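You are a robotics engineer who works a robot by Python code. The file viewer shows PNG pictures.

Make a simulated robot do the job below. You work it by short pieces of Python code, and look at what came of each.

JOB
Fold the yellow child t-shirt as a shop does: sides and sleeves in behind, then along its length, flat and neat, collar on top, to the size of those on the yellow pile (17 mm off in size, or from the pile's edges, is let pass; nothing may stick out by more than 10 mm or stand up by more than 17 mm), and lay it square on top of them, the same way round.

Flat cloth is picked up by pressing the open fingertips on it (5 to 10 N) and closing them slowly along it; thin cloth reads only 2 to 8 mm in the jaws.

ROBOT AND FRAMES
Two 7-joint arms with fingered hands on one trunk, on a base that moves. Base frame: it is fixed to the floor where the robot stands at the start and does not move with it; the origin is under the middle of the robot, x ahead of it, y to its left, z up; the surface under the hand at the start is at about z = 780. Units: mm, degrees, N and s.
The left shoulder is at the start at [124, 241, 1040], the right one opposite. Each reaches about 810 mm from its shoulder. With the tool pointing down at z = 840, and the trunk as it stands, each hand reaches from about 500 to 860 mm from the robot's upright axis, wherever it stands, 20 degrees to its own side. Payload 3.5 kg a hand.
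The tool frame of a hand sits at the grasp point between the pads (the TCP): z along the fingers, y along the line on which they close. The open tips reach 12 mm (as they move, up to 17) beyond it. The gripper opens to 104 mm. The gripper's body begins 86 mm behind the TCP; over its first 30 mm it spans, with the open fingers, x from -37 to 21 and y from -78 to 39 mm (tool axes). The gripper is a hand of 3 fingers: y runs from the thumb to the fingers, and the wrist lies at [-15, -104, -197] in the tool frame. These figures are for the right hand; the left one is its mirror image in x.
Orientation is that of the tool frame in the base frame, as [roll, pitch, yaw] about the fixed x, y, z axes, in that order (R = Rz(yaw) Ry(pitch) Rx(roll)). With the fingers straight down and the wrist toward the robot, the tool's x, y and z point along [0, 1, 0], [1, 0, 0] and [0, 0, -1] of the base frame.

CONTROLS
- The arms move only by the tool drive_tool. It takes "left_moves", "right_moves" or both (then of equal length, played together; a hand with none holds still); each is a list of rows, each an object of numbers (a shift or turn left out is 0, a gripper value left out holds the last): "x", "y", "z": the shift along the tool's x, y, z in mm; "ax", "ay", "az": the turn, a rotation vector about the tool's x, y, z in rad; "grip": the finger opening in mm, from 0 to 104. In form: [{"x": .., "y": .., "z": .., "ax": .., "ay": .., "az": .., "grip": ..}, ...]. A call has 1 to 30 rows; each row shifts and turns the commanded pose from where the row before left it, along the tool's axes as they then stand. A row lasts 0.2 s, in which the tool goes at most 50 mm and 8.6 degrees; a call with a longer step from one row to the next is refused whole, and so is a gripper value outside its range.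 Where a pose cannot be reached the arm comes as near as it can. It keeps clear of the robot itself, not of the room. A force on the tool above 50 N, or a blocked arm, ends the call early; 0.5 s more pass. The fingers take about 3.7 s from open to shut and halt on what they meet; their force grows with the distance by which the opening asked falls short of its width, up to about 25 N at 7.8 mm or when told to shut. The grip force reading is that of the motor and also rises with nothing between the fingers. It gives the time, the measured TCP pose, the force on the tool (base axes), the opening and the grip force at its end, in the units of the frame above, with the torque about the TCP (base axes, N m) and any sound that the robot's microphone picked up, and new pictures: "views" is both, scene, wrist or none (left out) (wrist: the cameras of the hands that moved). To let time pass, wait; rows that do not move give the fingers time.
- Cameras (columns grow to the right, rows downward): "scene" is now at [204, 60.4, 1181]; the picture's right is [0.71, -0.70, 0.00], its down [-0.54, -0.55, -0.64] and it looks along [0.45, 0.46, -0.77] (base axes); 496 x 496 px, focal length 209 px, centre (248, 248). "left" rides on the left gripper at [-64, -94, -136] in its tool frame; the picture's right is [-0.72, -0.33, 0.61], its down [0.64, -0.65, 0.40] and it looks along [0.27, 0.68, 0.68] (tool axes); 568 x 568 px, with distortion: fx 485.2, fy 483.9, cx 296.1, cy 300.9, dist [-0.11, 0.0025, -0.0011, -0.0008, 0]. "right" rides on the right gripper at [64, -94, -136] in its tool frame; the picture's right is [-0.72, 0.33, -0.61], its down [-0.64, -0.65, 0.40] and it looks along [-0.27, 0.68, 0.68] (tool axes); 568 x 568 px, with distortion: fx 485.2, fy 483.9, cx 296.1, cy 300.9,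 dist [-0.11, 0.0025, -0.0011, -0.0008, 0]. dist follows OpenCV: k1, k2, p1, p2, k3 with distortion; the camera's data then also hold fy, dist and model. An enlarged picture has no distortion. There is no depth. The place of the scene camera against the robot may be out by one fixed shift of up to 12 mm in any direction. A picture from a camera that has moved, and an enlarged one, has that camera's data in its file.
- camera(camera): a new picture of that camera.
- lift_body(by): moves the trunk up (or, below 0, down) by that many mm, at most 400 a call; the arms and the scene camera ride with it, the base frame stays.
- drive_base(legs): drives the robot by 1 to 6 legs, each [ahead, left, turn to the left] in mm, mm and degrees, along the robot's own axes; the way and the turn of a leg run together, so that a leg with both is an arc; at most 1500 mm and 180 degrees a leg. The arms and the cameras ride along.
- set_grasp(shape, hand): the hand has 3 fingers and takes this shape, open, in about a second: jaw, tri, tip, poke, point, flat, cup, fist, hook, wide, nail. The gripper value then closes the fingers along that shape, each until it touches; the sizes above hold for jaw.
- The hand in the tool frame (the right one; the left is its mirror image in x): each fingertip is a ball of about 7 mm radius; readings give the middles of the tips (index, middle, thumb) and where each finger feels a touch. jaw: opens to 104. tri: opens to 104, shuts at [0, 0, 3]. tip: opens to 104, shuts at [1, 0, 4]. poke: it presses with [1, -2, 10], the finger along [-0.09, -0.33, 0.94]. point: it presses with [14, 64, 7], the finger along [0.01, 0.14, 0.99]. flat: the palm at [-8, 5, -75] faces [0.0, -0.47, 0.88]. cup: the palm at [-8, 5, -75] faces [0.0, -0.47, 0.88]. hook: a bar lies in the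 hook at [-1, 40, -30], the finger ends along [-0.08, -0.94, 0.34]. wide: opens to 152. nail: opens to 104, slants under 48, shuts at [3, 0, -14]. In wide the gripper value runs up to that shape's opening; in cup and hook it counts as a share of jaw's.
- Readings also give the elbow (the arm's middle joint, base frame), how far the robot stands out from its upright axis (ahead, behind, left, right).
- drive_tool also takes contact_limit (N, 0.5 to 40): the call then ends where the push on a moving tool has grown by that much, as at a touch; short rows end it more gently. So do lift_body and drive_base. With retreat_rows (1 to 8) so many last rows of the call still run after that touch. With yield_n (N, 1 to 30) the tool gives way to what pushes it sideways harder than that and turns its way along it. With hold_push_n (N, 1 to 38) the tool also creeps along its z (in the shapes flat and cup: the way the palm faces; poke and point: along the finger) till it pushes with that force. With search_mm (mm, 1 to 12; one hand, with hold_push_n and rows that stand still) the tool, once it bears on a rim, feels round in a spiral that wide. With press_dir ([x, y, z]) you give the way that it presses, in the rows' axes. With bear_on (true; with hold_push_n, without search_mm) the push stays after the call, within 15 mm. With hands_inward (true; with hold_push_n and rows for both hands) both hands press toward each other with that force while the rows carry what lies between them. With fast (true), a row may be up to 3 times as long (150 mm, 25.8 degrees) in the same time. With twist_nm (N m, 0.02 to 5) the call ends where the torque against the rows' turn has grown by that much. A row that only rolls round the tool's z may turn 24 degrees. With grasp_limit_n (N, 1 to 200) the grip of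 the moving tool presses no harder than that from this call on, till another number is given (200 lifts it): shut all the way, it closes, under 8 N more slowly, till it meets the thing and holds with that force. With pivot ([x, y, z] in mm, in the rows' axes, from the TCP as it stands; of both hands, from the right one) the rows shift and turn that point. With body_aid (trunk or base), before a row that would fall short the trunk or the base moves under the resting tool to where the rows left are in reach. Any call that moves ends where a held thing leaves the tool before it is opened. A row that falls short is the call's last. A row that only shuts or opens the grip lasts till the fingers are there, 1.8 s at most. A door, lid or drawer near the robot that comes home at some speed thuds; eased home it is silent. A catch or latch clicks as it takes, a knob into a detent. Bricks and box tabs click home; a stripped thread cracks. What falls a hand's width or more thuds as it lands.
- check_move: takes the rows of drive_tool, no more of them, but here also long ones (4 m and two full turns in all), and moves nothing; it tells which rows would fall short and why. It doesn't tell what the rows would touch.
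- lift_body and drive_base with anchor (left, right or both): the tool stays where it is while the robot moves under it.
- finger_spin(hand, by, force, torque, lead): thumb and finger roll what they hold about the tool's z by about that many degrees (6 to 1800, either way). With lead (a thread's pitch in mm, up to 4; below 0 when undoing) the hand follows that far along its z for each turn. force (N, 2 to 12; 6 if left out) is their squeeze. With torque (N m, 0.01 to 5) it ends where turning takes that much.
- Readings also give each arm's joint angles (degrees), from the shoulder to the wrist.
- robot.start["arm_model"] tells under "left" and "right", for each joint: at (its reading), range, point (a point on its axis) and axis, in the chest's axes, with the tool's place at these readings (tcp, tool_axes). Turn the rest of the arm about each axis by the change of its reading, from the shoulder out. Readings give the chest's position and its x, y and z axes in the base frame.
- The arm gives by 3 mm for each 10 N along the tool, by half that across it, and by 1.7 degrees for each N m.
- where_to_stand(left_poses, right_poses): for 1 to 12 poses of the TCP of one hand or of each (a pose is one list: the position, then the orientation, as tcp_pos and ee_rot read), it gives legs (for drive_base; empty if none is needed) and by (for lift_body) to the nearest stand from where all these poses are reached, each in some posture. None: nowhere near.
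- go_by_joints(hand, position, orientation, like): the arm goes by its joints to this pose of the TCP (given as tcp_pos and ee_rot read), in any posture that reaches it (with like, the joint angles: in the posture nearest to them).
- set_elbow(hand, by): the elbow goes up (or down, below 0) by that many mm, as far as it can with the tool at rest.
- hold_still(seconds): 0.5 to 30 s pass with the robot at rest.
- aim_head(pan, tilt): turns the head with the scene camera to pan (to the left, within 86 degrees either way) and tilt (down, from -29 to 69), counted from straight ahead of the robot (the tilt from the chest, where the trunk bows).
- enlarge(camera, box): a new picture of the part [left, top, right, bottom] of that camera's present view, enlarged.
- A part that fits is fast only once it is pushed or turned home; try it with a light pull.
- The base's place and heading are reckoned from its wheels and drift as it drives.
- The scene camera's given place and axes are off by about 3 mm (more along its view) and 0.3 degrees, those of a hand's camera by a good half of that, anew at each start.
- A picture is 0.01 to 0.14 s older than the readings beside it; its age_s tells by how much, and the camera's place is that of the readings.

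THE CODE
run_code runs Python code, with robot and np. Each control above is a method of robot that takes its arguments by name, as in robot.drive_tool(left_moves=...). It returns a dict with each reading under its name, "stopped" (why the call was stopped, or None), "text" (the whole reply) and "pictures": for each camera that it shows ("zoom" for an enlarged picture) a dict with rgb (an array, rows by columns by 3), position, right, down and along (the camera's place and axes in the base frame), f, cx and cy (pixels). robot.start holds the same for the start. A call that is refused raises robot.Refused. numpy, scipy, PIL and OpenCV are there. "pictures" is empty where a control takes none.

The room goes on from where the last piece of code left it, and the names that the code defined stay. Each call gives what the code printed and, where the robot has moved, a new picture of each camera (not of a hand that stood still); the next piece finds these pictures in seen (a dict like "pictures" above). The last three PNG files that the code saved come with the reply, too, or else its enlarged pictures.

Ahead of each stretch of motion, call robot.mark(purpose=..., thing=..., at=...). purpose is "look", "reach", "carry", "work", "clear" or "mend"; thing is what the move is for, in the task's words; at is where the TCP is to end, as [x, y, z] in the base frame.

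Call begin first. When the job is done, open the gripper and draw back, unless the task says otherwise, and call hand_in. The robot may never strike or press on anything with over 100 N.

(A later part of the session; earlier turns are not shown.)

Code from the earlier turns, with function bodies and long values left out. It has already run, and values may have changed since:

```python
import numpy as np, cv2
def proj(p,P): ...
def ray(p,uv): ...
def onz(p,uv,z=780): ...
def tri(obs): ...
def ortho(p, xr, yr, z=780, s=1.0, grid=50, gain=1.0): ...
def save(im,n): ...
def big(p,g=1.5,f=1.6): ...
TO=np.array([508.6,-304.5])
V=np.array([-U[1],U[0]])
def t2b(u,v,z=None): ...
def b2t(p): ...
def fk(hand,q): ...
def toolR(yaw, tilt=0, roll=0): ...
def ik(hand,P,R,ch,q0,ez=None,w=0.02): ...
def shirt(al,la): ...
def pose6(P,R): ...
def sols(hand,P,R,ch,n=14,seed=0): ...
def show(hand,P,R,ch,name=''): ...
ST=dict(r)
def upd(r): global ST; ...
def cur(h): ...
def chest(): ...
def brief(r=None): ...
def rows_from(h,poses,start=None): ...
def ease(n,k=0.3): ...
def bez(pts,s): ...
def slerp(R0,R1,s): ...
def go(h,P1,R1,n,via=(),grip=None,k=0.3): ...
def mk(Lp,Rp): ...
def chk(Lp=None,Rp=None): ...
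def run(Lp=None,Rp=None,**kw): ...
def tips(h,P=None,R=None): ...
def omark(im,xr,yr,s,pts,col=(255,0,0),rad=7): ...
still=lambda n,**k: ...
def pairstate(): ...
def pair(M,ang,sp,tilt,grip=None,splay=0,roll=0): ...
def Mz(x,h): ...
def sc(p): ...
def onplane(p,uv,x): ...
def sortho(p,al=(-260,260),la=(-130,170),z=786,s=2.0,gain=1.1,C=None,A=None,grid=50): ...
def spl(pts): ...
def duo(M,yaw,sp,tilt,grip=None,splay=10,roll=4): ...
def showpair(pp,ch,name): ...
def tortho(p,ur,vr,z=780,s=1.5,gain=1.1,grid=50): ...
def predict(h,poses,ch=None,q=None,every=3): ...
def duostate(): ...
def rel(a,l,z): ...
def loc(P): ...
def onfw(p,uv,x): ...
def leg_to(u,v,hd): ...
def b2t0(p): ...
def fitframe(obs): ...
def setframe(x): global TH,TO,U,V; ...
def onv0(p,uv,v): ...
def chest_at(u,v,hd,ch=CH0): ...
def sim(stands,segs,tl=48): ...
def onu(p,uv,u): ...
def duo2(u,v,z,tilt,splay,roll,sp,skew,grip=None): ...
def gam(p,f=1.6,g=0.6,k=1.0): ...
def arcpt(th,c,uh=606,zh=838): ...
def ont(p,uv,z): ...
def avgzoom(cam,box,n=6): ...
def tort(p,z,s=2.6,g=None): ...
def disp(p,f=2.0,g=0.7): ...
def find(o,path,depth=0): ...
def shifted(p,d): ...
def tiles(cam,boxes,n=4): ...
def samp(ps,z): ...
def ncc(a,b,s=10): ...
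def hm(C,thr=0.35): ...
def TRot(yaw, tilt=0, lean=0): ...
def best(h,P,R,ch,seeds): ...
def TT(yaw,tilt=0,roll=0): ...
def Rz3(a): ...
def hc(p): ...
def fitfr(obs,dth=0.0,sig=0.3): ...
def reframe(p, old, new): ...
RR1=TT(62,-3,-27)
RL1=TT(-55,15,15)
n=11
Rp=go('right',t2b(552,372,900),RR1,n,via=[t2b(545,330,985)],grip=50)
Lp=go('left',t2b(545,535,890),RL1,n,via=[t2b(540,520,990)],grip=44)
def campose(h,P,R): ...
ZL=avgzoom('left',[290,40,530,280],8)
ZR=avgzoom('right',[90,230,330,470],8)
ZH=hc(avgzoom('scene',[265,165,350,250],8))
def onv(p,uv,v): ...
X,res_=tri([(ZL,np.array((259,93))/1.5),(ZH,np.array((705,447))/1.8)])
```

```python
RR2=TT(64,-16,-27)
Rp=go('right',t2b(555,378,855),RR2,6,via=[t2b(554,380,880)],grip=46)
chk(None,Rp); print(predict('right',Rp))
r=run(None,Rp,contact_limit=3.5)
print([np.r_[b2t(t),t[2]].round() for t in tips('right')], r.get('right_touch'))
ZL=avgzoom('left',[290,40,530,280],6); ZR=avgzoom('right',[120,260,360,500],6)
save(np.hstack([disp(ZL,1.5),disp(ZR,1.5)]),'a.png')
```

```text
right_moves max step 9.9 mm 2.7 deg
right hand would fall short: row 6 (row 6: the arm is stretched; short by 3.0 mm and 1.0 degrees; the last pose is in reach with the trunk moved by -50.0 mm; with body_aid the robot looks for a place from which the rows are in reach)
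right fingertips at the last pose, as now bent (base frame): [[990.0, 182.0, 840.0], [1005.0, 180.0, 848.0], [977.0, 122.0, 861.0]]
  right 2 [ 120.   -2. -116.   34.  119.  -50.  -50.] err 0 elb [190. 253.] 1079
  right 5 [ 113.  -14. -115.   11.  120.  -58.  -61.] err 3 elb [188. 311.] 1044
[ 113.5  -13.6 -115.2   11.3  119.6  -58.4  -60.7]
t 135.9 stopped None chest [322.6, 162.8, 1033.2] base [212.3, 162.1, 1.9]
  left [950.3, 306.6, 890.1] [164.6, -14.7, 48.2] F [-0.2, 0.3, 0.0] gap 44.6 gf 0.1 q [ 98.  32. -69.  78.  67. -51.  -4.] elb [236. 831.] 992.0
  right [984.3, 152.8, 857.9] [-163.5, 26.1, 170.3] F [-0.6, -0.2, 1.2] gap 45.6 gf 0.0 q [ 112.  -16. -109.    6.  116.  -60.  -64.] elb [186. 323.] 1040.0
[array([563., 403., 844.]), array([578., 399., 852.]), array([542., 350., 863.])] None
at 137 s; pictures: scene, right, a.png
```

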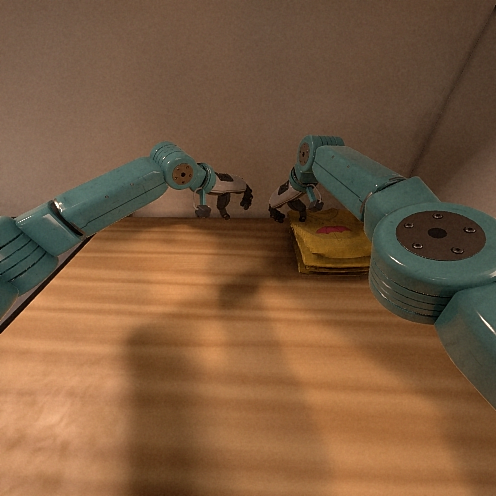

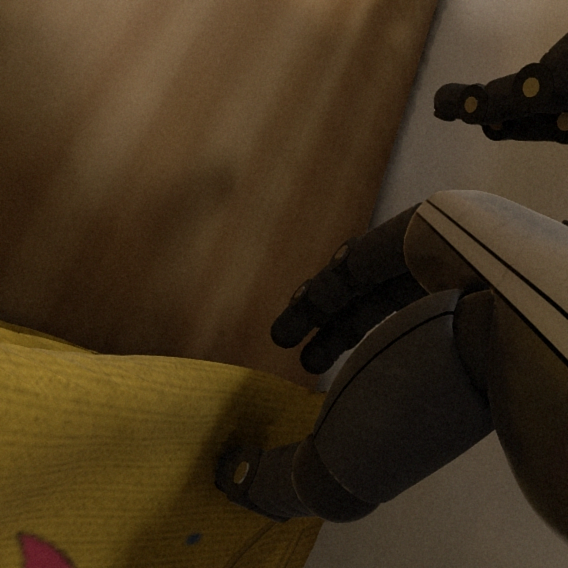

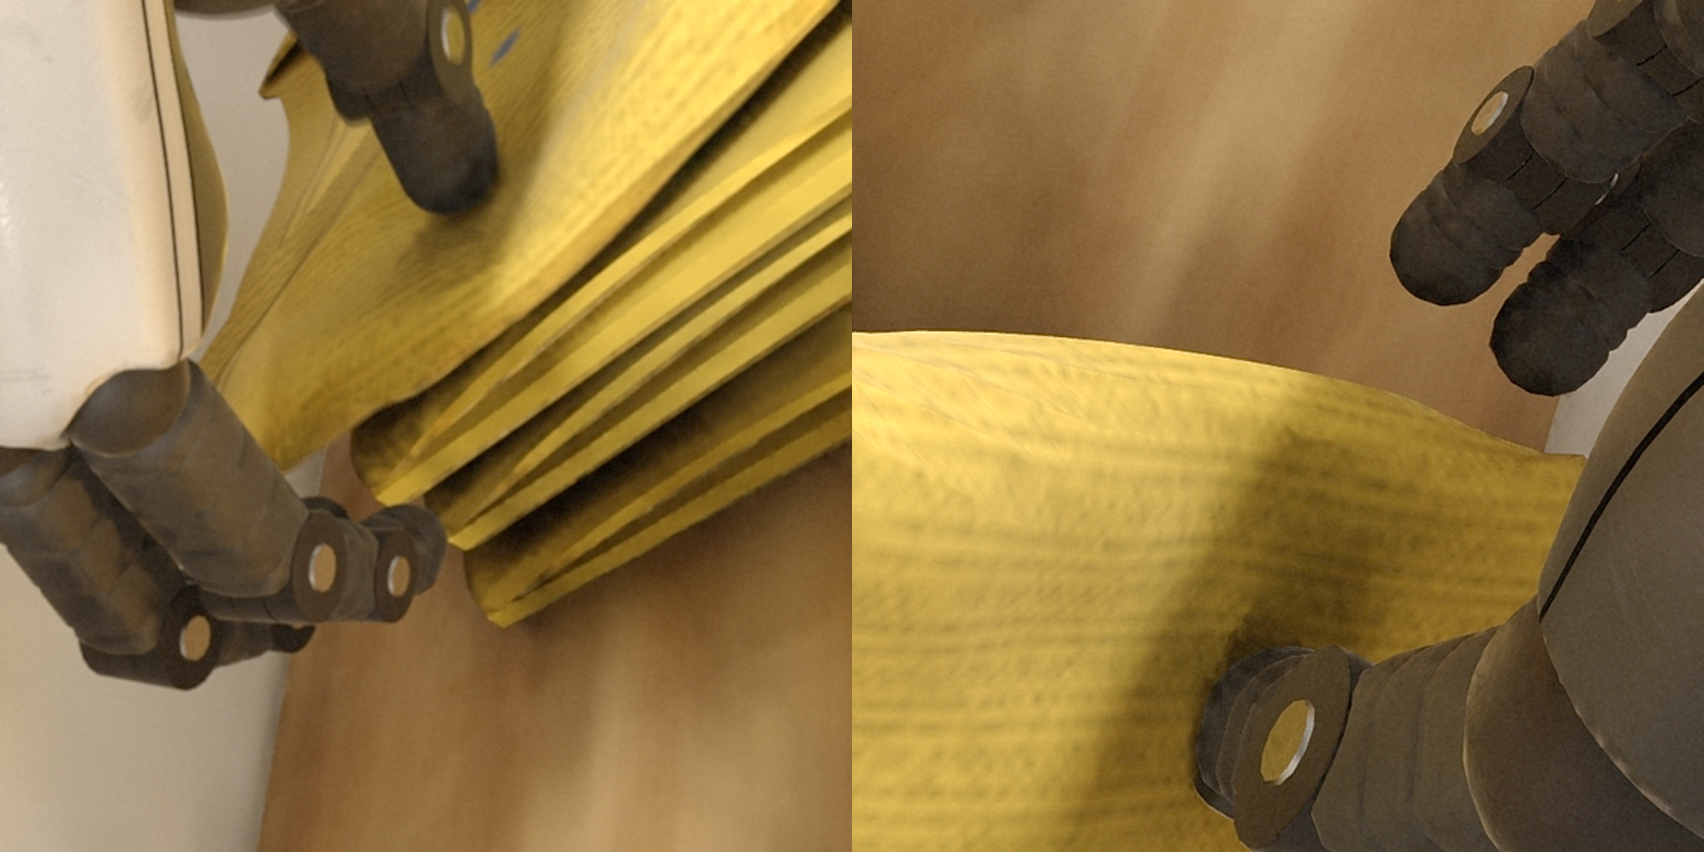

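```python
RR3=TT(64,-15,-32)
P0,R0=cur('right'); P1=t2b(552,377,855.5)
gs=[42,38,34,30,26,22,18,14,9,4,0]
Rp=[(P0+(P1-P0)*min(1,(i+1)/3),slerp(R0,RR3,min(1,(i+1)/3)),g) for i,g in enumerate(gs)]
Rp+=[Rp[-1]]*2
chk(None,Rp)
robot.mark(purpose='mend',thing='yellow child t-shirt',at=[float(x) for x in P1])
r=run(None,Rp)
print([np.r_[b2t(t),t[2]].round() for t in tips('right')], r.get('right_touch'))
ZL=avgzoom('left',[290,40,530,280],6); ZR=avgzoom('right',[120,260,360,500],6)
save(np.hstack([disp(ZL,1.5),disp(ZR,1.5)]),'a.png')
```

```text
right_moves max step 1.1 mm 1.7 deg
every row is in reach
right fingertips at the last pose, as now bent (base frame): [[986.0, 179.0, 841.0], [1001.0, 177.0, 850.0], [973.0, 123.0, 862.0]]
t 140.5 stopped None chest [322.5, 162.9, 1033.0] base [212.3, 162.1, 1.9]
  left [950.1, 306.8, 890.4] [164.5, -14.7, 48.2] F [-0.1, 0.0, 0.1] gap 44.6 gf 0.1 q [ 98.  32. -69.  78.  67. -51.  -4.] elb [236. 831.] 991.0
  right [981.4, 151.9, 855.6] [-162.3, 30.6, 172.4] F [-1.1, -0.3, 1.0] gap 6.6 gf 25.4 q [ 119.   -2. -116.   38.  108.  -48.  -45.] elb [190. 253.] 1072.0
[array([556., 385., 850.]), array([566., 381., 855.]), array([551., 372., 856.])] None
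at 142 s; pictures: scene, right, a.png
```

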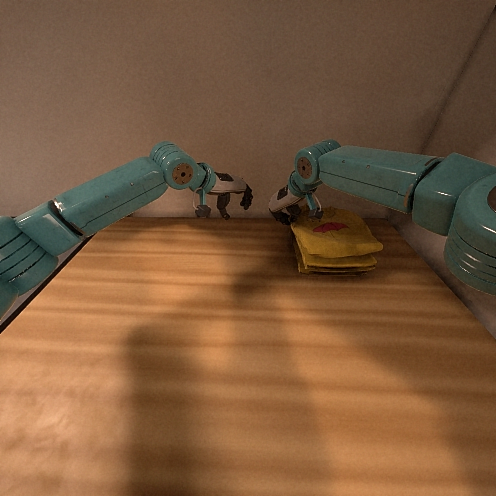

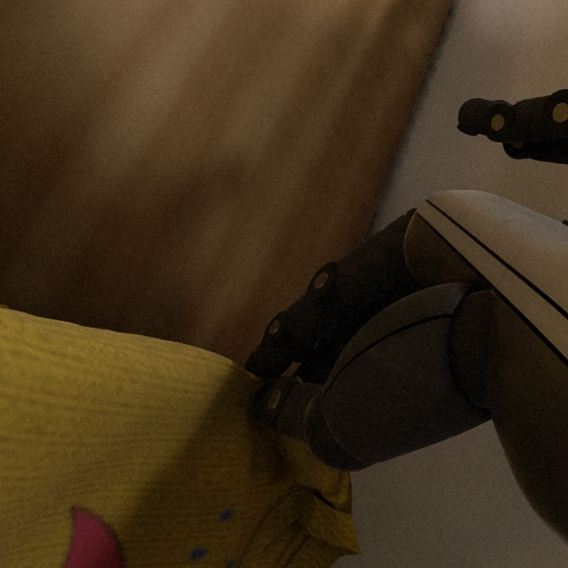

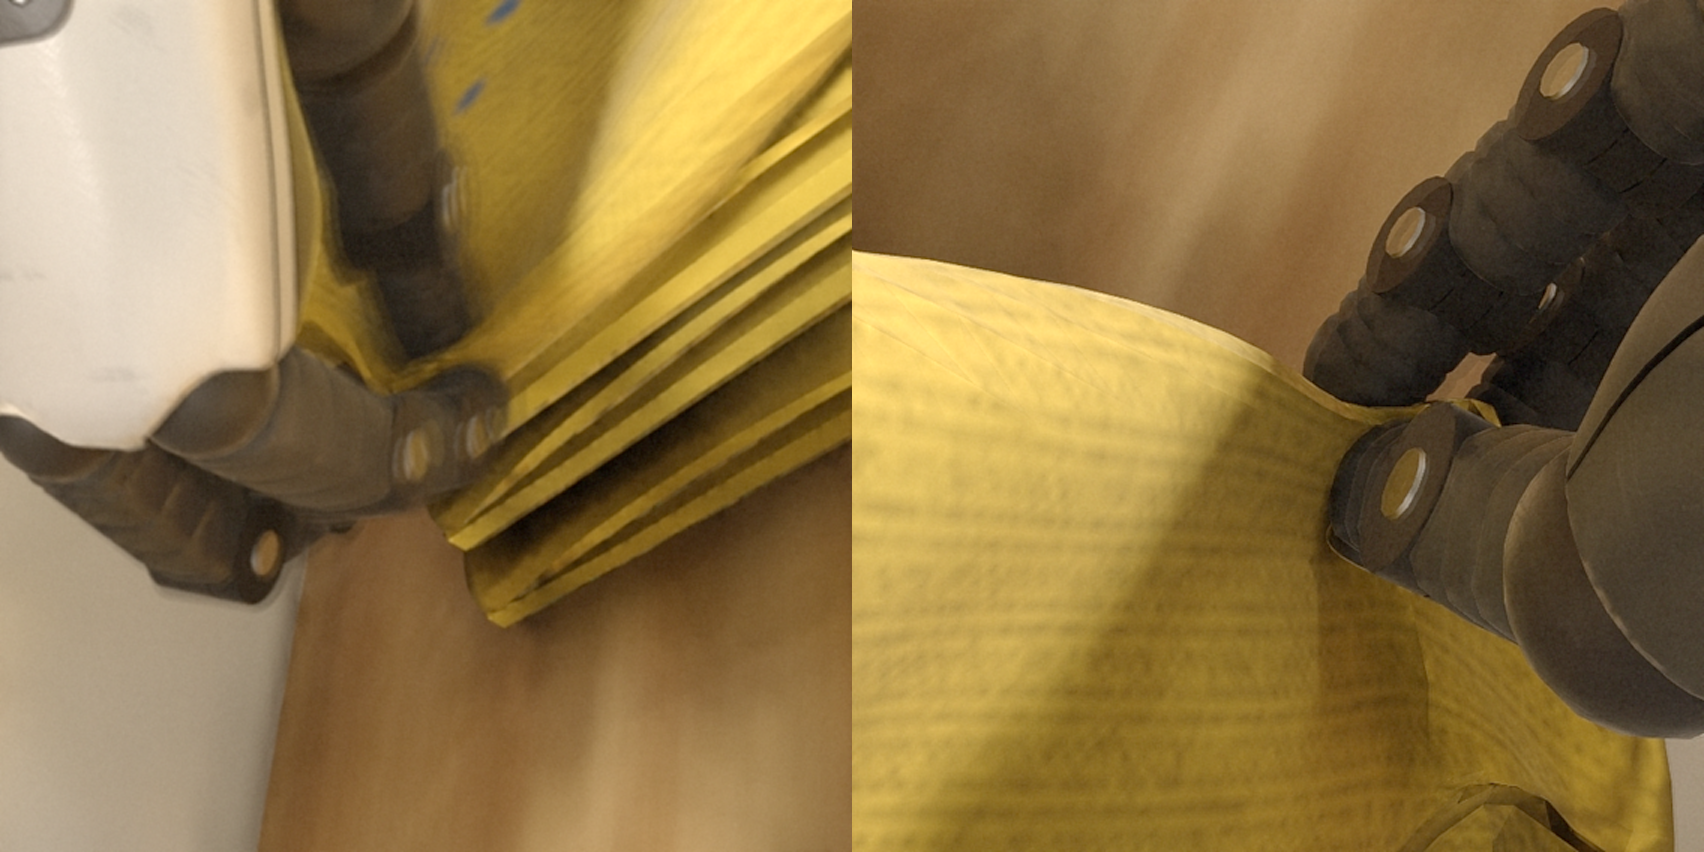

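```python
RR4=TT(50,0,-28)
Rp=go('right',t2b(505,325,965),RR4,8,via=[t2b(545,372,925)])
chk(None,Rp)
robot.mark(purpose='mend',thing='yellow child t-shirt',at=[float(x) for x in Rp[-1][0]])
r=run(None,Rp)
ZL=avgzoom('left',[288,0,568,280],6); ZH=hc(avgzoom('scene',[265,165,390,290],8))
save(np.hstack([disp(ZL,1.6),disp(ZH,1.6*568/496)[:909,:909]]),'a.png')
```

```text
right_moves max step 21.3 mm 3.4 deg
every row is in reach
right fingertips at the last pose, as now bent (base frame): [[943.0, 103.0, 957.0], [957.0, 96.0, 967.0], [943.0, 90.0, 964.0]]
t 144.2 stopped None chest [322.6, 163.0, 1033.0] base [212.3, 162.1, 1.9]
  left [950.2, 306.9, 890.1] [164.6, -14.7, 48.2] F [-0.2, 0.1, -0.1] gap 44.6 gf 0.0 q [ 98.  32. -69.  78.  67. -51.  -4.] elb [236. 831.] 991.0
  right [943.8, 93.4, 964.5] [180.0, 28.3, 149.5] F [-0.2, -0.1, 0.0] gap 3.2 gf 24.5 q [ 137.   19. -116.   73.  100.  -43.  -12.] elb [142. 144.] 1158.0
at 144 s; pictures: scene, right, a.png
```

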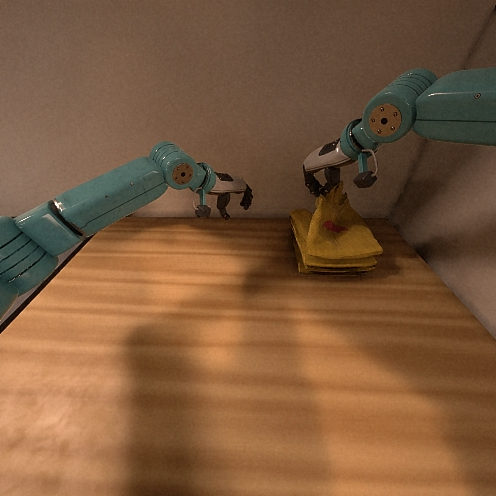

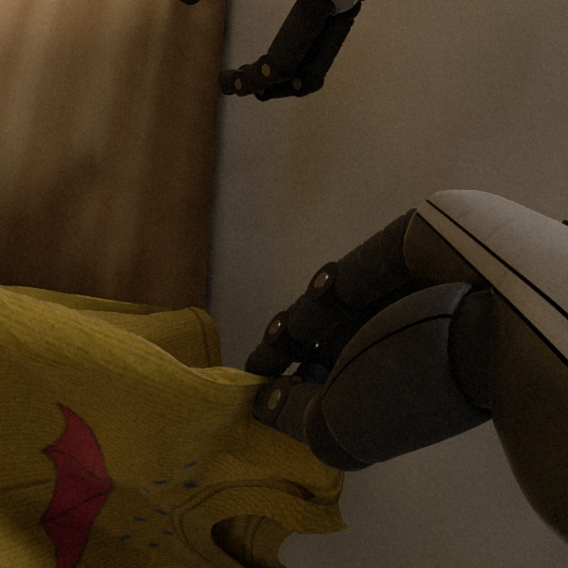

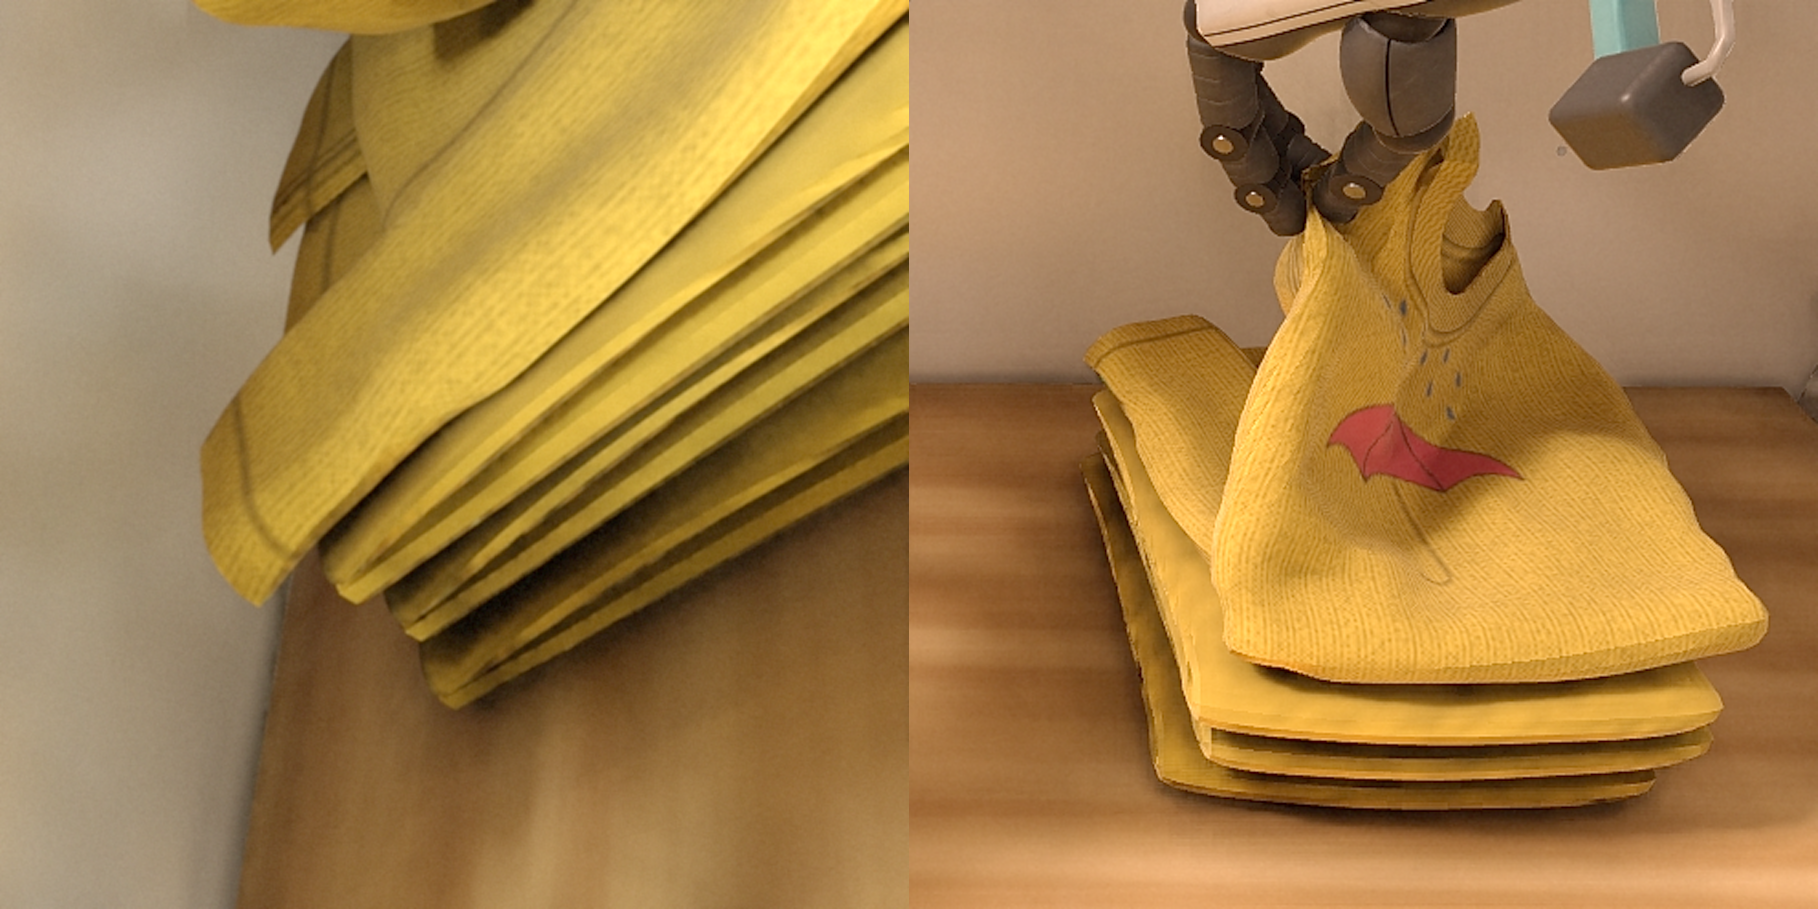

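```python
ZR=avgzoom('right',[130,270,380,520],8); ZH2=hc(avgzoom('scene',[285,170,350,235],10)); ZR2=avgzoom('right',[20,230,260,470],6)
save(np.hstack([disp(ZR,1.6,0.6),disp(ZH2,1.6*568/496,0.6)[:909,:909]]),'a.png'); save(disp(ZR2,1.6,0.6),'b.png')
print(robot.hold_still.__doc__ if False else '', ST['right_fingertips'])
```

```text
[[8.1, 8.2, 3.9], [-10.3, 9.0, 3.1], [-0.5, -3.5, 1.7]]
at 144 s; pictures: a.png, b.png
```

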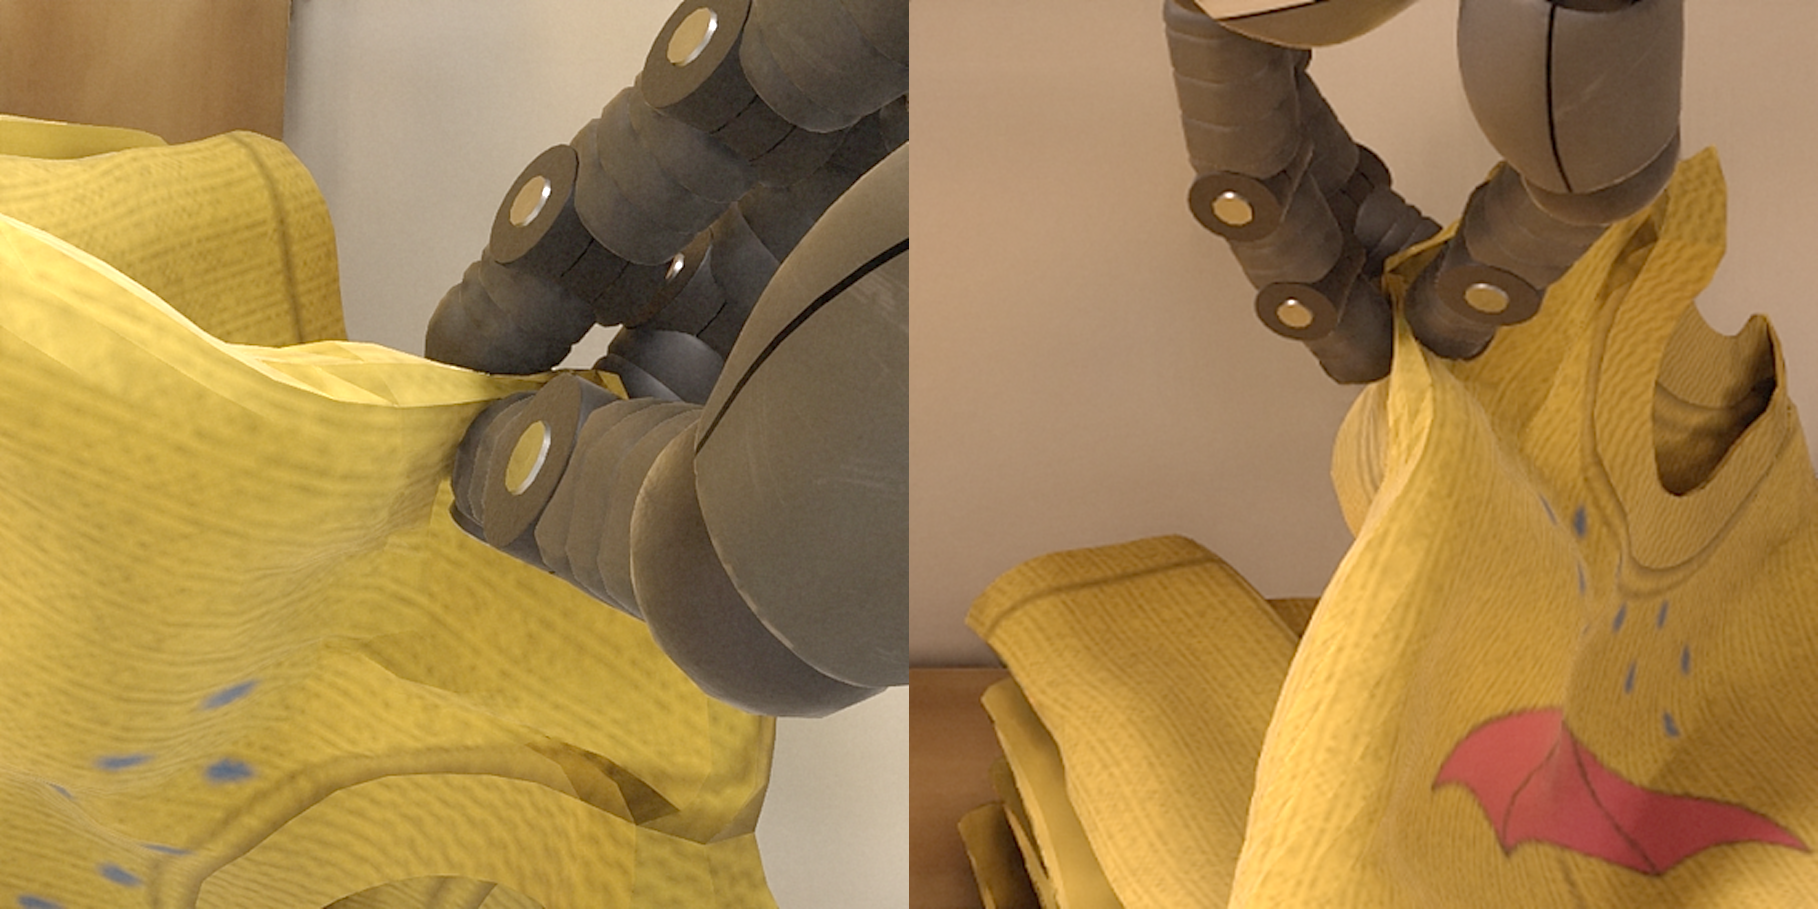

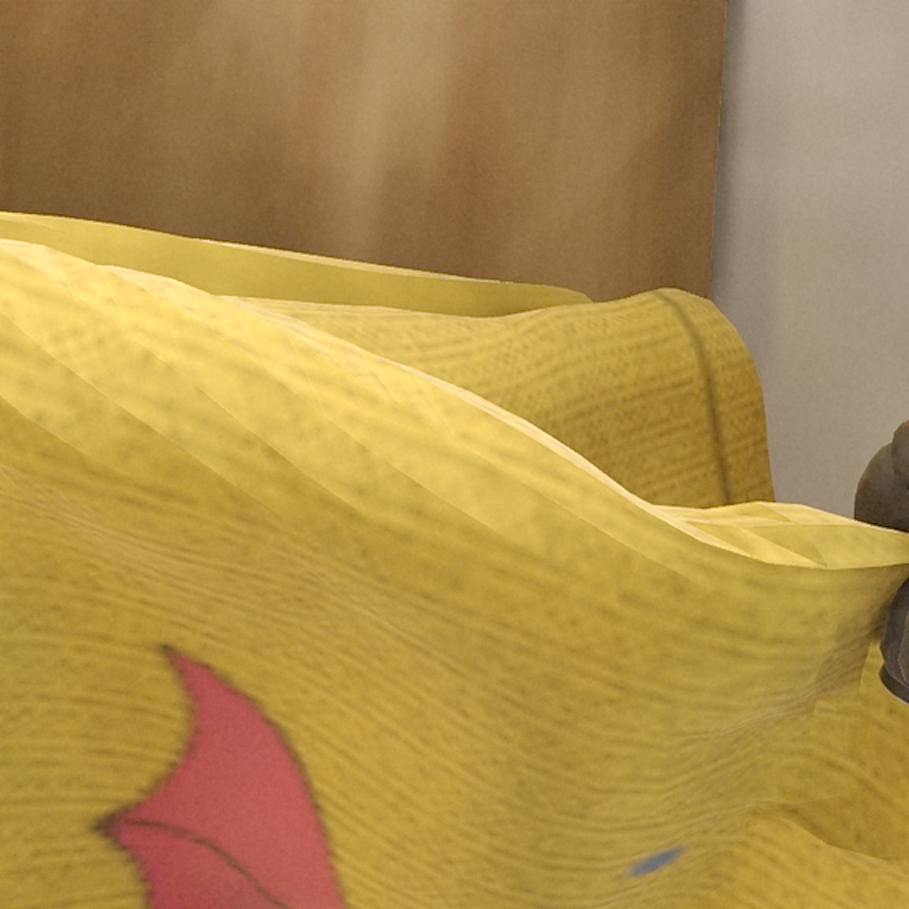

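```python
k=1.6*568/496
def T3(name,*obs):
    X,res_=tri([(p,np.array(uv)/s) for p,uv,s in obs]); print(name,b2t(X).round(1),X[2].round(1),np.round(res_,1)); return X
T3('corner',(ZL,(260,605),1.6),(ZH2,(56,620),k))
T3('stitch low',(ZL,(293,560),1.6),(ZH2,(75,638),k))
T3('hem top',(ZL,(202,445),1.6),(ZH2,(275,535),k))
T3('stitch top',(ZL,(237,402),1.6),(ZH2,(305,556),k))
for uv in[(300,305),(480,317),(600,303),(665,290),(710,302)]: print('outline',ont(ZR2,np.array(uv)/1.6,850).round())
for uv in[(330,530),(430,437),(510,385),(650,255),(800,110)]: print('lower edge',[onv(ZL,np.array(uv)/1.6,v).round() for v in(350,360)])
for uv in[(272,252),(352,35),(365,170)]: print('cuff',[ont(ZL,np.array(uv)/1.6,z).round() for z in(850,860)])
save(np.hstack([tortho(ZL|{'rgb':disp(ZL,1.0)},(480,660),(240,400),z=855,s=4,gain=1,grid=20),tortho(ZR2|{'rgb':disp(ZR2,1.0)},(480,660),(240,400),z=855,s=4,gain=1,grid=20)]),'a.png')
```

```text
corner [595.2 378.2] 849.1 [1.1 1.1]
stitch low [582.3 376.2] 851.9 [0.8 0.8]
hem top [611.8 328.7] 861.6 [1.3 1.3]
stitch top [600.7 324.4] 861.9 [0.7 0.7]
outline [513. 362. 850.]
outline [546. 364. 850.]
outline [573. 371. 850.]
outline [589. 375. 850.]
outline [602. 375. 850.]
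lower edge [array([594., 350., 837.]), array([585., 360., 843.])]
lower edge [array([561., 350., 840.]), array([554., 360., 846.])]
lower edge [array([543., 350., 838.]), array([536., 360., 844.])]
lower edge [array([509., 350., 842.]), array([504., 360., 847.])]
lower edge [array([480., 350., 845.]), array([477., 360., 851.])]
cuff [array([622., 243., 850.]), array([604., 270., 860.])]
cuff [array([603., 174., 850.]), array([587., 207., 860.])]
cuff [array([586., 251., 850.]), array([571., 277., 860.])]
at 144 s; pictures: a.png
```

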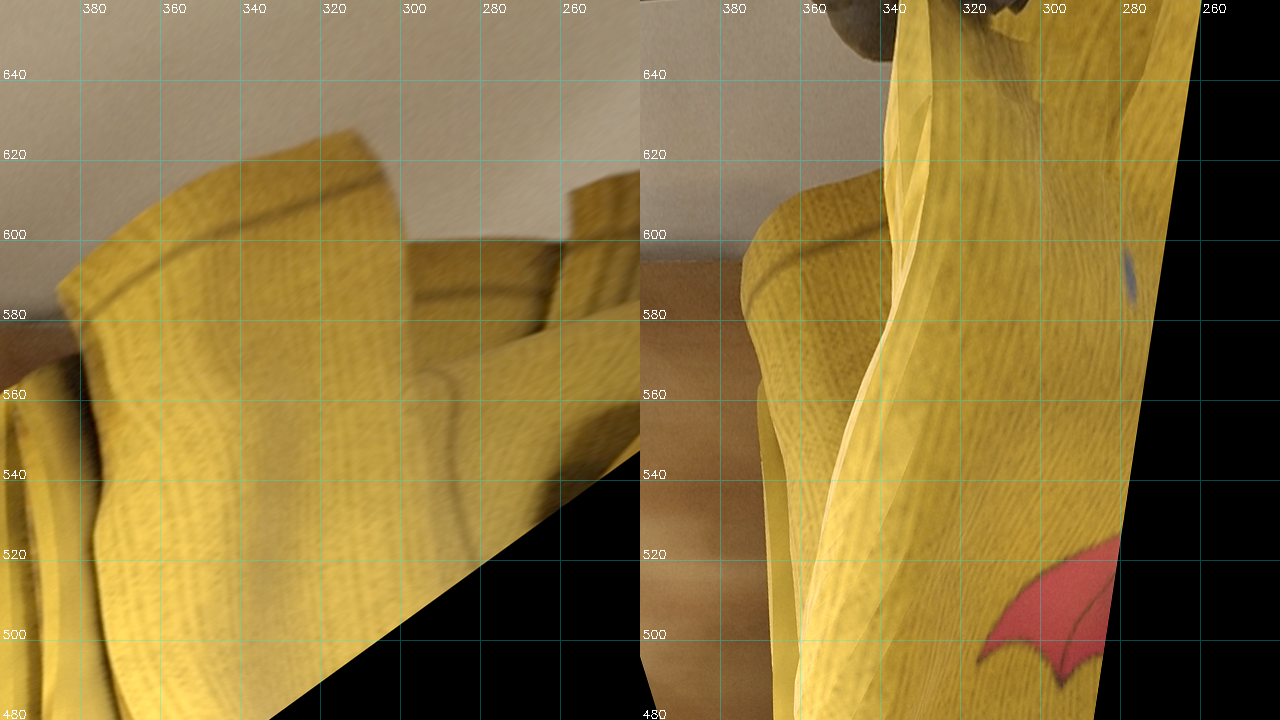

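```python
def tipsat(h,P,R,g):
    s=-1 if h=='left' else 1
    T=np.array([[6*s,g/2+7.3,4],[-11*s,g/2+7.3,4],[0,-g/2-7.7,3]])@R.T+P
    return [np.r_[b2t(t),t[2]].round() for t in T]
RR5=TT(20,12,-18); PR5=t2b(440,268,978)
RL2=TT(-72,16,28); PL2=t2b(582,362,885)
n=10
Rp=go('right',PR5,RR5,7,via=[t2b(470,300,985)]); Rp+=[Rp[-1]]*(n-7)
Lp=go('left',PL2,RL2,n,via=[t2b(570,470,905)],grip=46)
chk(Lp,Rp); predict('left',Lp); qq=predict('right',Rp)
print(tipsat('left',t2b(582,362,851),RL2,46))
print(ik('left',t2b(582,362,851),RL2,chest(),np.array(ST['left_joint angles']))[:2], ik('left',t2b(584,346,856),TT(-72,5,30),chest(),np.array(ST['left_joint angles']))[:2])
```

```text
left_moves max step 24.8 mm 2.3 deg
right_moves max step 16.3 mm 6.0 deg
every row is in reach
left fingertips at the last pose, as now bent (base frame): [[1024.0, 114.0, 888.0], [1037.0, 123.0, 896.0], [1002.0, 167.0, 875.0]]
right fingertips at the last pose, as now bent (base frame): [[894.0, 36.0, 974.0], [902.0, 21.0, 980.0], [887.0, 24.0, 977.0]]
  left 2 [ 99.  26. -70.  73.  67. -49.  -9.] err 0 elb [245. 801.] 995
  left 5 [101.  15. -71.  60.  67. -44. -17.] err 0 elb [254. 742.] 999
  left 8 [102.   1. -71.  42.  71. -39. -31.] err 0 elb [248. 668.] 1003
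  left 9 [102.  -1. -70.  39.  72. -38. -33.] err 0 elb [246. 659.] 1004
  right 2 [ 144.   25. -122.   86.   90.  -41.   14.] err 0 elb [114. 119.] 1183
  right 5 [ 150.   32. -125.   99.   76.  -45.   43.] err 0 elb [84. 89.] 1194
  right 8 [ 150.   32. -126.  100.   74.  -46.   47.] err 0 elb [80. 85.] 1194
  right 9 [ 150.   32. -126.  100.   74.  -46.   47.] err 0 elb [80. 85.] 1194
[array([588., 332., 853.]), array([602., 338., 861.]), array([574., 390., 840.])]
(array([ 98.2,  -1.4, -70.7,  38.5,  70.6, -35.1, -34. ]), np.float64(0.04369984617891051)) (array([105.2, -17.6, -68.6,  11.5,  73.8, -40.9, -48.1]), np.float64(11.919694806653965))
at 144 s; pictures: scene
```

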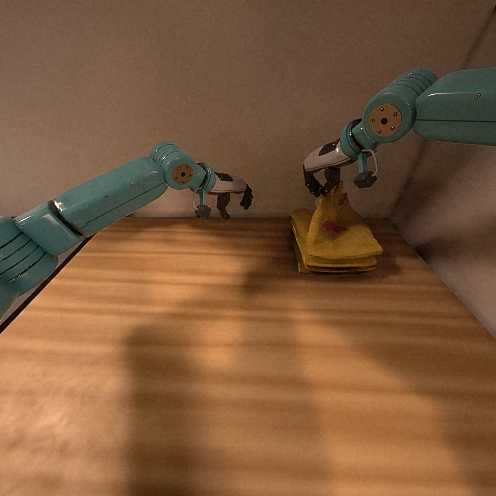

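```python
qR=np.array(ST['right_joint angles']); qL=np.array(ST['left_joint angles'])
for P,a in [((450,262,972),(30,-10,-5)),((450,262,972),(35,-12,-12)),((455,270,972),(40,-10,-10)),((450,262,972),(20,-15,-10))]:
    q,e,pts=ik('right',t2b(*P),TT(*a),chest(),qR); print(P,a,q.round(),round(e),'elb',b2t(pts[3]).round(),pts[3][2].round())
for P,a in [((582,350,856),(-65,10,30)),((582,350,856),(-68,12,34)),((582,350,856),(-60,10,28)),((582,350,856),(-72,10,38))]:
    q,e,pts=ik('left',t2b(*P),TT(*a),chest(),np.array([98.2,-1.4,-70.7,38.5,70.6,-35.1,-34.])); print(P,a,q.round(),round(e),tipsat('left',t2b(*P),TT(*a),6),tipsat('left',t2b(580,363,851),TT(a[0],a[1]+6,a[2]),46))
```

```text
(450, 262, 972) (30, -10, -5) [ 138.   24. -115.   64.  116.  -65.   -4.] 0 elb [132. 124.] 1159.0
(450, 262, 972) (35, -12, -12) [ 139.   22. -116.   66.  113.  -65.   -8.] 0 elb [131. 131.] 1166.0
(455, 270, 972) (40, -10, -10) [ 137.   23. -113.   64.  115.  -64.  -14.] 0 elb [135. 128.] 1157.0
(450, 262, 972) (20, -15, -10) [ 139.   17. -119.   60.  113.  -70.    5.] 0 elb [139. 154.] 1170.0
(582, 350, 856) (-65, 10, 30) [103. -10. -76.  28.  63. -39. -23.] 0 [array([584., 338., 851.]), array([597., 346., 860.]), array([579., 360., 852.])] [array([590., 334., 853.]), array([603., 342., 861.]), array([569., 390., 840.])]
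(582, 350, 856) (-68, 12, 34) [100.  -6. -76.  38.  55. -37. -17.] 0 [array([584., 338., 852.]), array([596., 345., 861.]), array([580., 360., 851.])] [array([589., 333., 854.]), array([601., 341., 863.]), array([571., 390., 839.])]
(582, 350, 856) (-60, 10, 28) [104. -13. -77.  23.  61. -40. -18.] 0 [array([585., 339., 852.]), array([597., 347., 859.]), array([578., 359., 852.])] [array([592., 335., 853.]), array([604., 344., 861.]), array([567., 389., 840.])]
(582, 350, 856) (-72, 10, 38) [100.  -5. -77.  40.  55. -36. -21.] 0 [array([583., 339., 851.]), array([596., 344., 861.]), array([581., 360., 852.])] [array([587., 333., 853.]), array([599., 340., 863.]), array([573., 391., 840.])]
at 144 s; pictures: none, as the robot has not moved
```

```python
RR5=TT(25,-12,-10); PR5=t2b(452,262,972)
RL2=TT(-68,18,34); PL2=t2b(581,364,882)
n=11
Rp=go('right',PR5,RR5,7,via=[t2b(475,298,980)]); Rp+=[Rp[-1]]*(n-7)
Lp=go('left',PL2,RL2,n,via=[t2b(572,470,905)],grip=46)
chk(Lp,Rp); predict('right',Rp)
robot.mark(purpose='mend',thing='yellow child t-shirt',at=[float(x) for x in PL2])
r=run(Lp,Rp,contact_limit=None) if False else run(Lp,Rp)
ZL=avgzoom('left',[220,250,500,530],6); ZH=hc(avgzoom('scene',[255,165,380,290],8)); ZR=avgzoom('right',[0,150,400,550],4)
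save(np.hstack([disp(ZL,1.6),disp(ZH,1.6*568/496)[:909,:909]]),'a.png'); save(disp(ZR,1.6),'b.png')
```

```text
left_moves max step 22.4 mm 2.3 deg
right_moves max step 15.2 mm 6.3 deg
every row is in reach
left fingertips at the last pose, as now bent (base frame): [[1025.0, 117.0, 886.0], [1036.0, 126.0, 894.0], [999.0, 168.0, 871.0]]
right fingertips at the last pose, as now bent (base frame): [[903.0, 32.0, 965.0], [915.0, 19.0, 969.0], [900.0, 20.0, 972.0]]
  right 2 [ 139.   20. -117.   70.  106.  -53.   -5.] err 0 elb [136. 143.] 1169
  right 5 [ 140.   20. -118.   65.  112.  -64.    1.] err 0 elb [133. 140.] 1171
  right 8 [ 140.   20. -118.   64.  113.  -65.    2.] err 0 elb [133. 140.] 1170
  right 10 [ 140.   20. -118.   64.  113.  -65.    2.] err 0 elb [133. 140.] 1170
t 147.0 stopped None chest [322.4, 162.9, 1033.3] base [212.3, 162.1, 1.9]
  left [1012.9, 142.7, 882.7] [158.2, -31.7, 43.0] F [-0.6, 1.0, 0.5] gap 46.0 gf 0.1 q [100.   3. -75.  51.  50. -36.  -9.] elb [248. 678.] 992.0
  right [901.6, 22.5, 972.0] [-167.5, 9.6, 126.2] F [-0.5, 0.2, 0.7] gap 3.2 gf 25.2 q [ 139.   20. -116.   64.  112.  -67.    2.] elb [135. 139.] 1166.0
at 147 s; pictures: scene, right, left, a.png, b.png
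```

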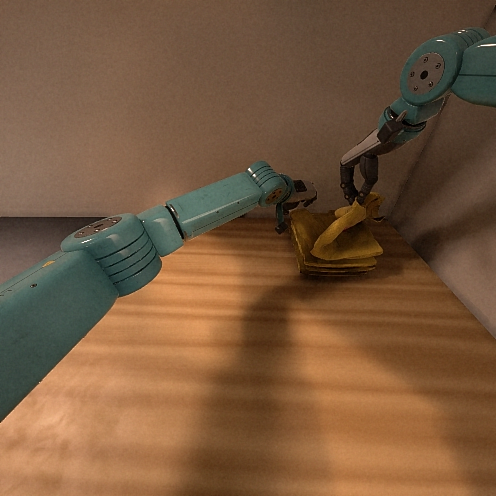

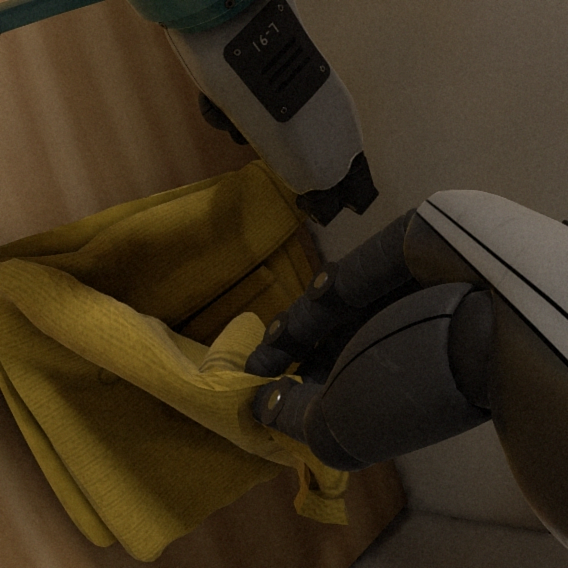

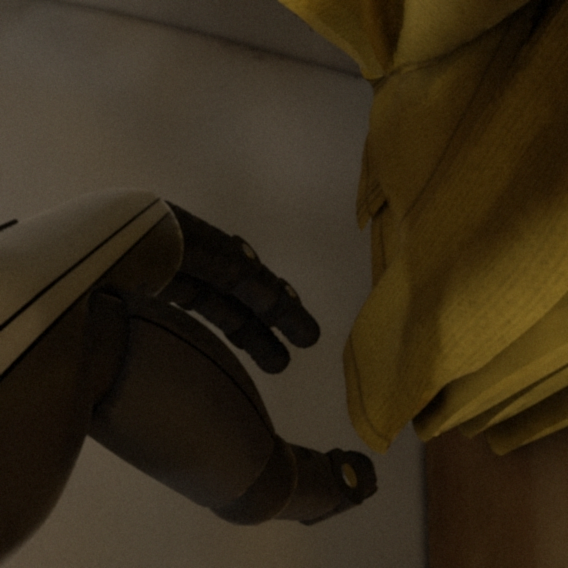

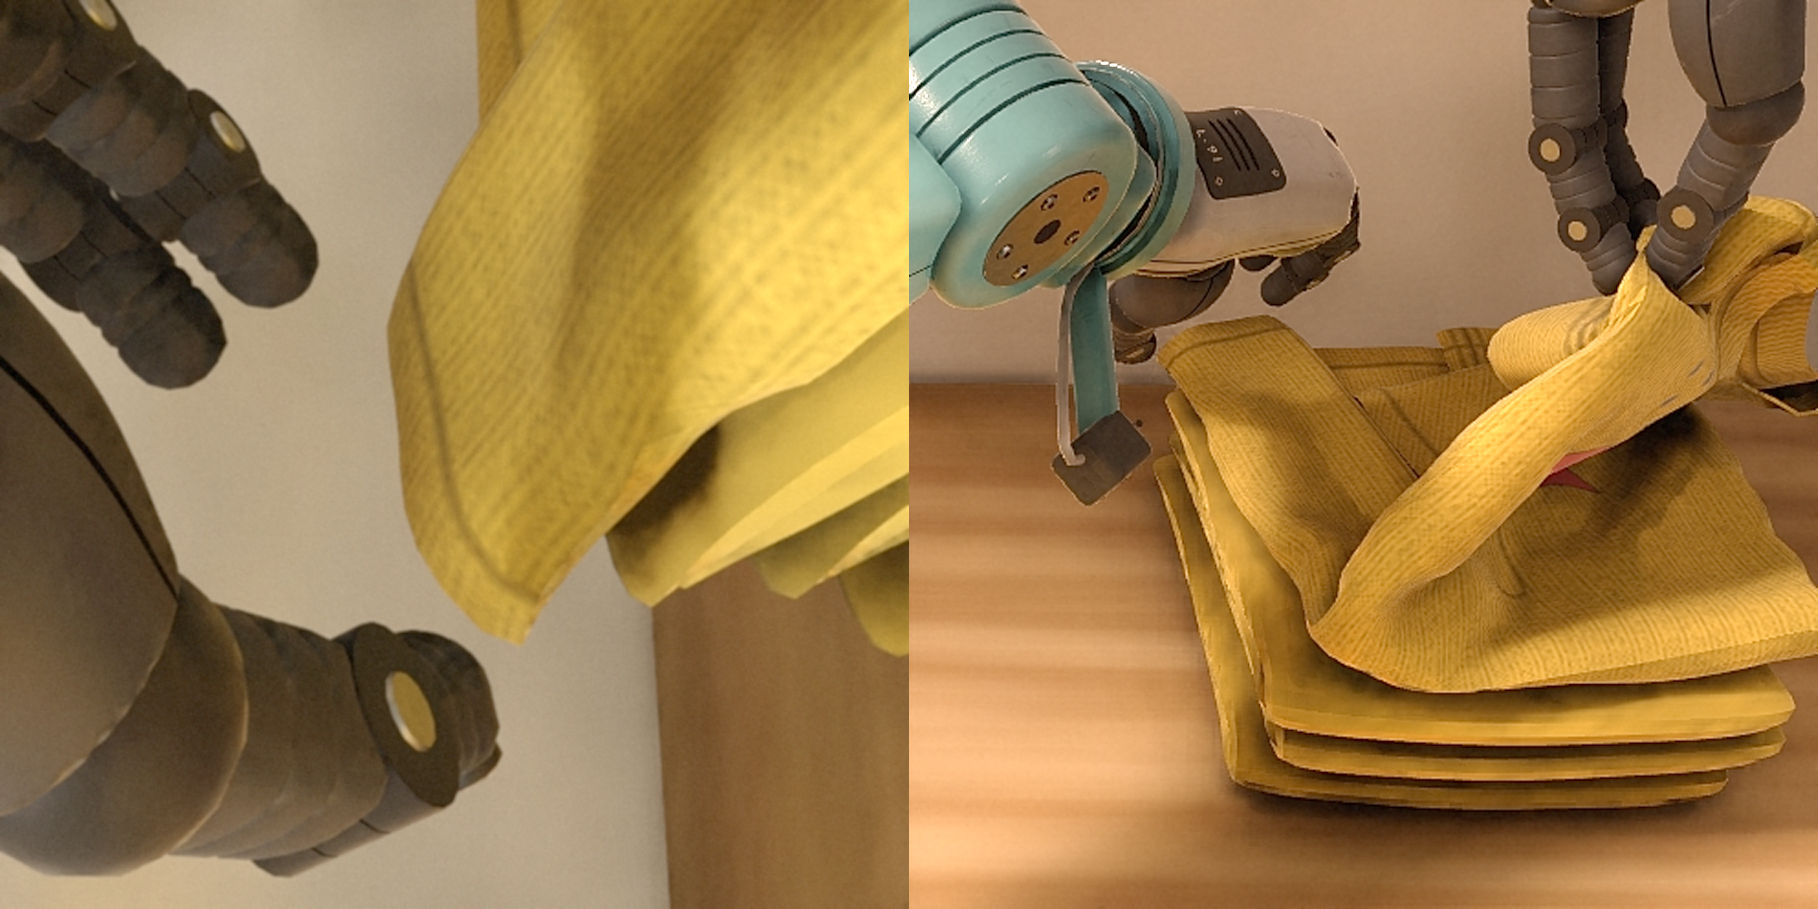

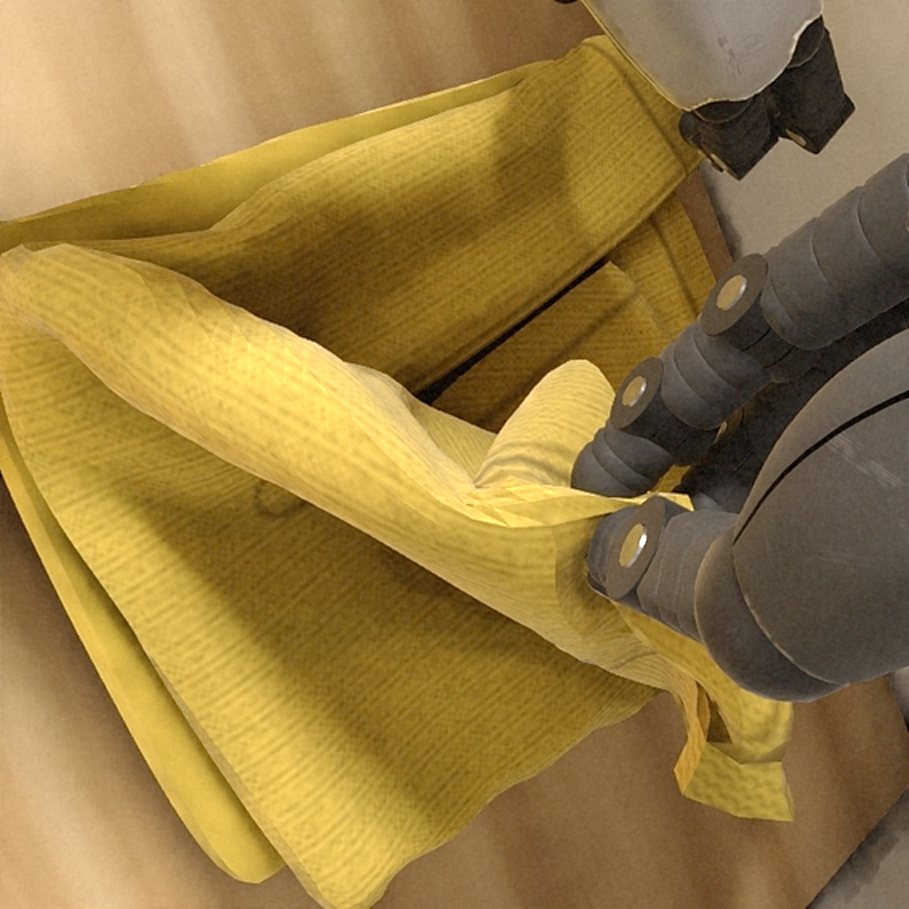

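```python
Ra=TT(-68,17,34); Rb=TT(-68,12,34)
Lp=go('left',t2b(581,364,852),Ra,4,grip=46)
W=np.array([[46,581,364,852],[36,581.5,360.5,854.5],[26,582,357,858],[16,582.5,354,860],[6,583,351,860],[0,583,351,860]])
for g in[42,38,34,30,26,22,18,14,10,5,0,0,0]:
    p=[np.interp(-g,-W[:,0],W[:,i]) for i in(1,2,3)]
    Lp.append((t2b(*p),slerp(Ra,Rb,min(1,(46-g)/16)),g))
chk(Lp,None)
robot.mark(purpose='mend',thing='yellow child t-shirt',at=[float(x) for x in Lp[-1][0]])
r=run(Lp,None,contact_limit=6)
print([np.r_[b2t(t),t[2]].round() for t in tips('left')], r.get('left_touch'))
ZL=avgzoom('left',[220,250,500,530],6); ZR=avgzoom('right',[150,100,400,350],4)
save(np.hstack([disp(ZL,1.6),disp(ZR,1.6)]),'a.png')
```

```text
left_moves max step 9.7 mm 1.3 deg
every row is in reach
left fingertips at the last pose, as now bent (base frame): [[1030.0, 104.0, 860.0], [1041.0, 113.0, 869.0], [1002.0, 158.0, 851.0]]
t 151.7 stopped None chest [322.4, 162.8, 1032.9] base [212.3, 162.1, 1.8]
  left [1016.7, 132.0, 860.7] [165.6, -33.3, 39.5] F [-1.4, 0.4, 1.3] gap 7.2 gf 25.3 q [103.  -5. -81.  38.  59. -36. -15.] elb [240. 639.] 1004.0
  right [901.5, 22.4, 972.0] [-167.5, 9.6, 126.2] F [0.0, 0.2, 0.2] gap 3.2 gf 24.8 q [ 140.   20. -118.   64.  113.  -66.    2.] elb [134. 140.] 1169.0
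[array([587., 340., 857.]), array([596., 351., 866.]), array([581., 356., 859.])] None
at 152 s; pictures: scene, left, a.png
```

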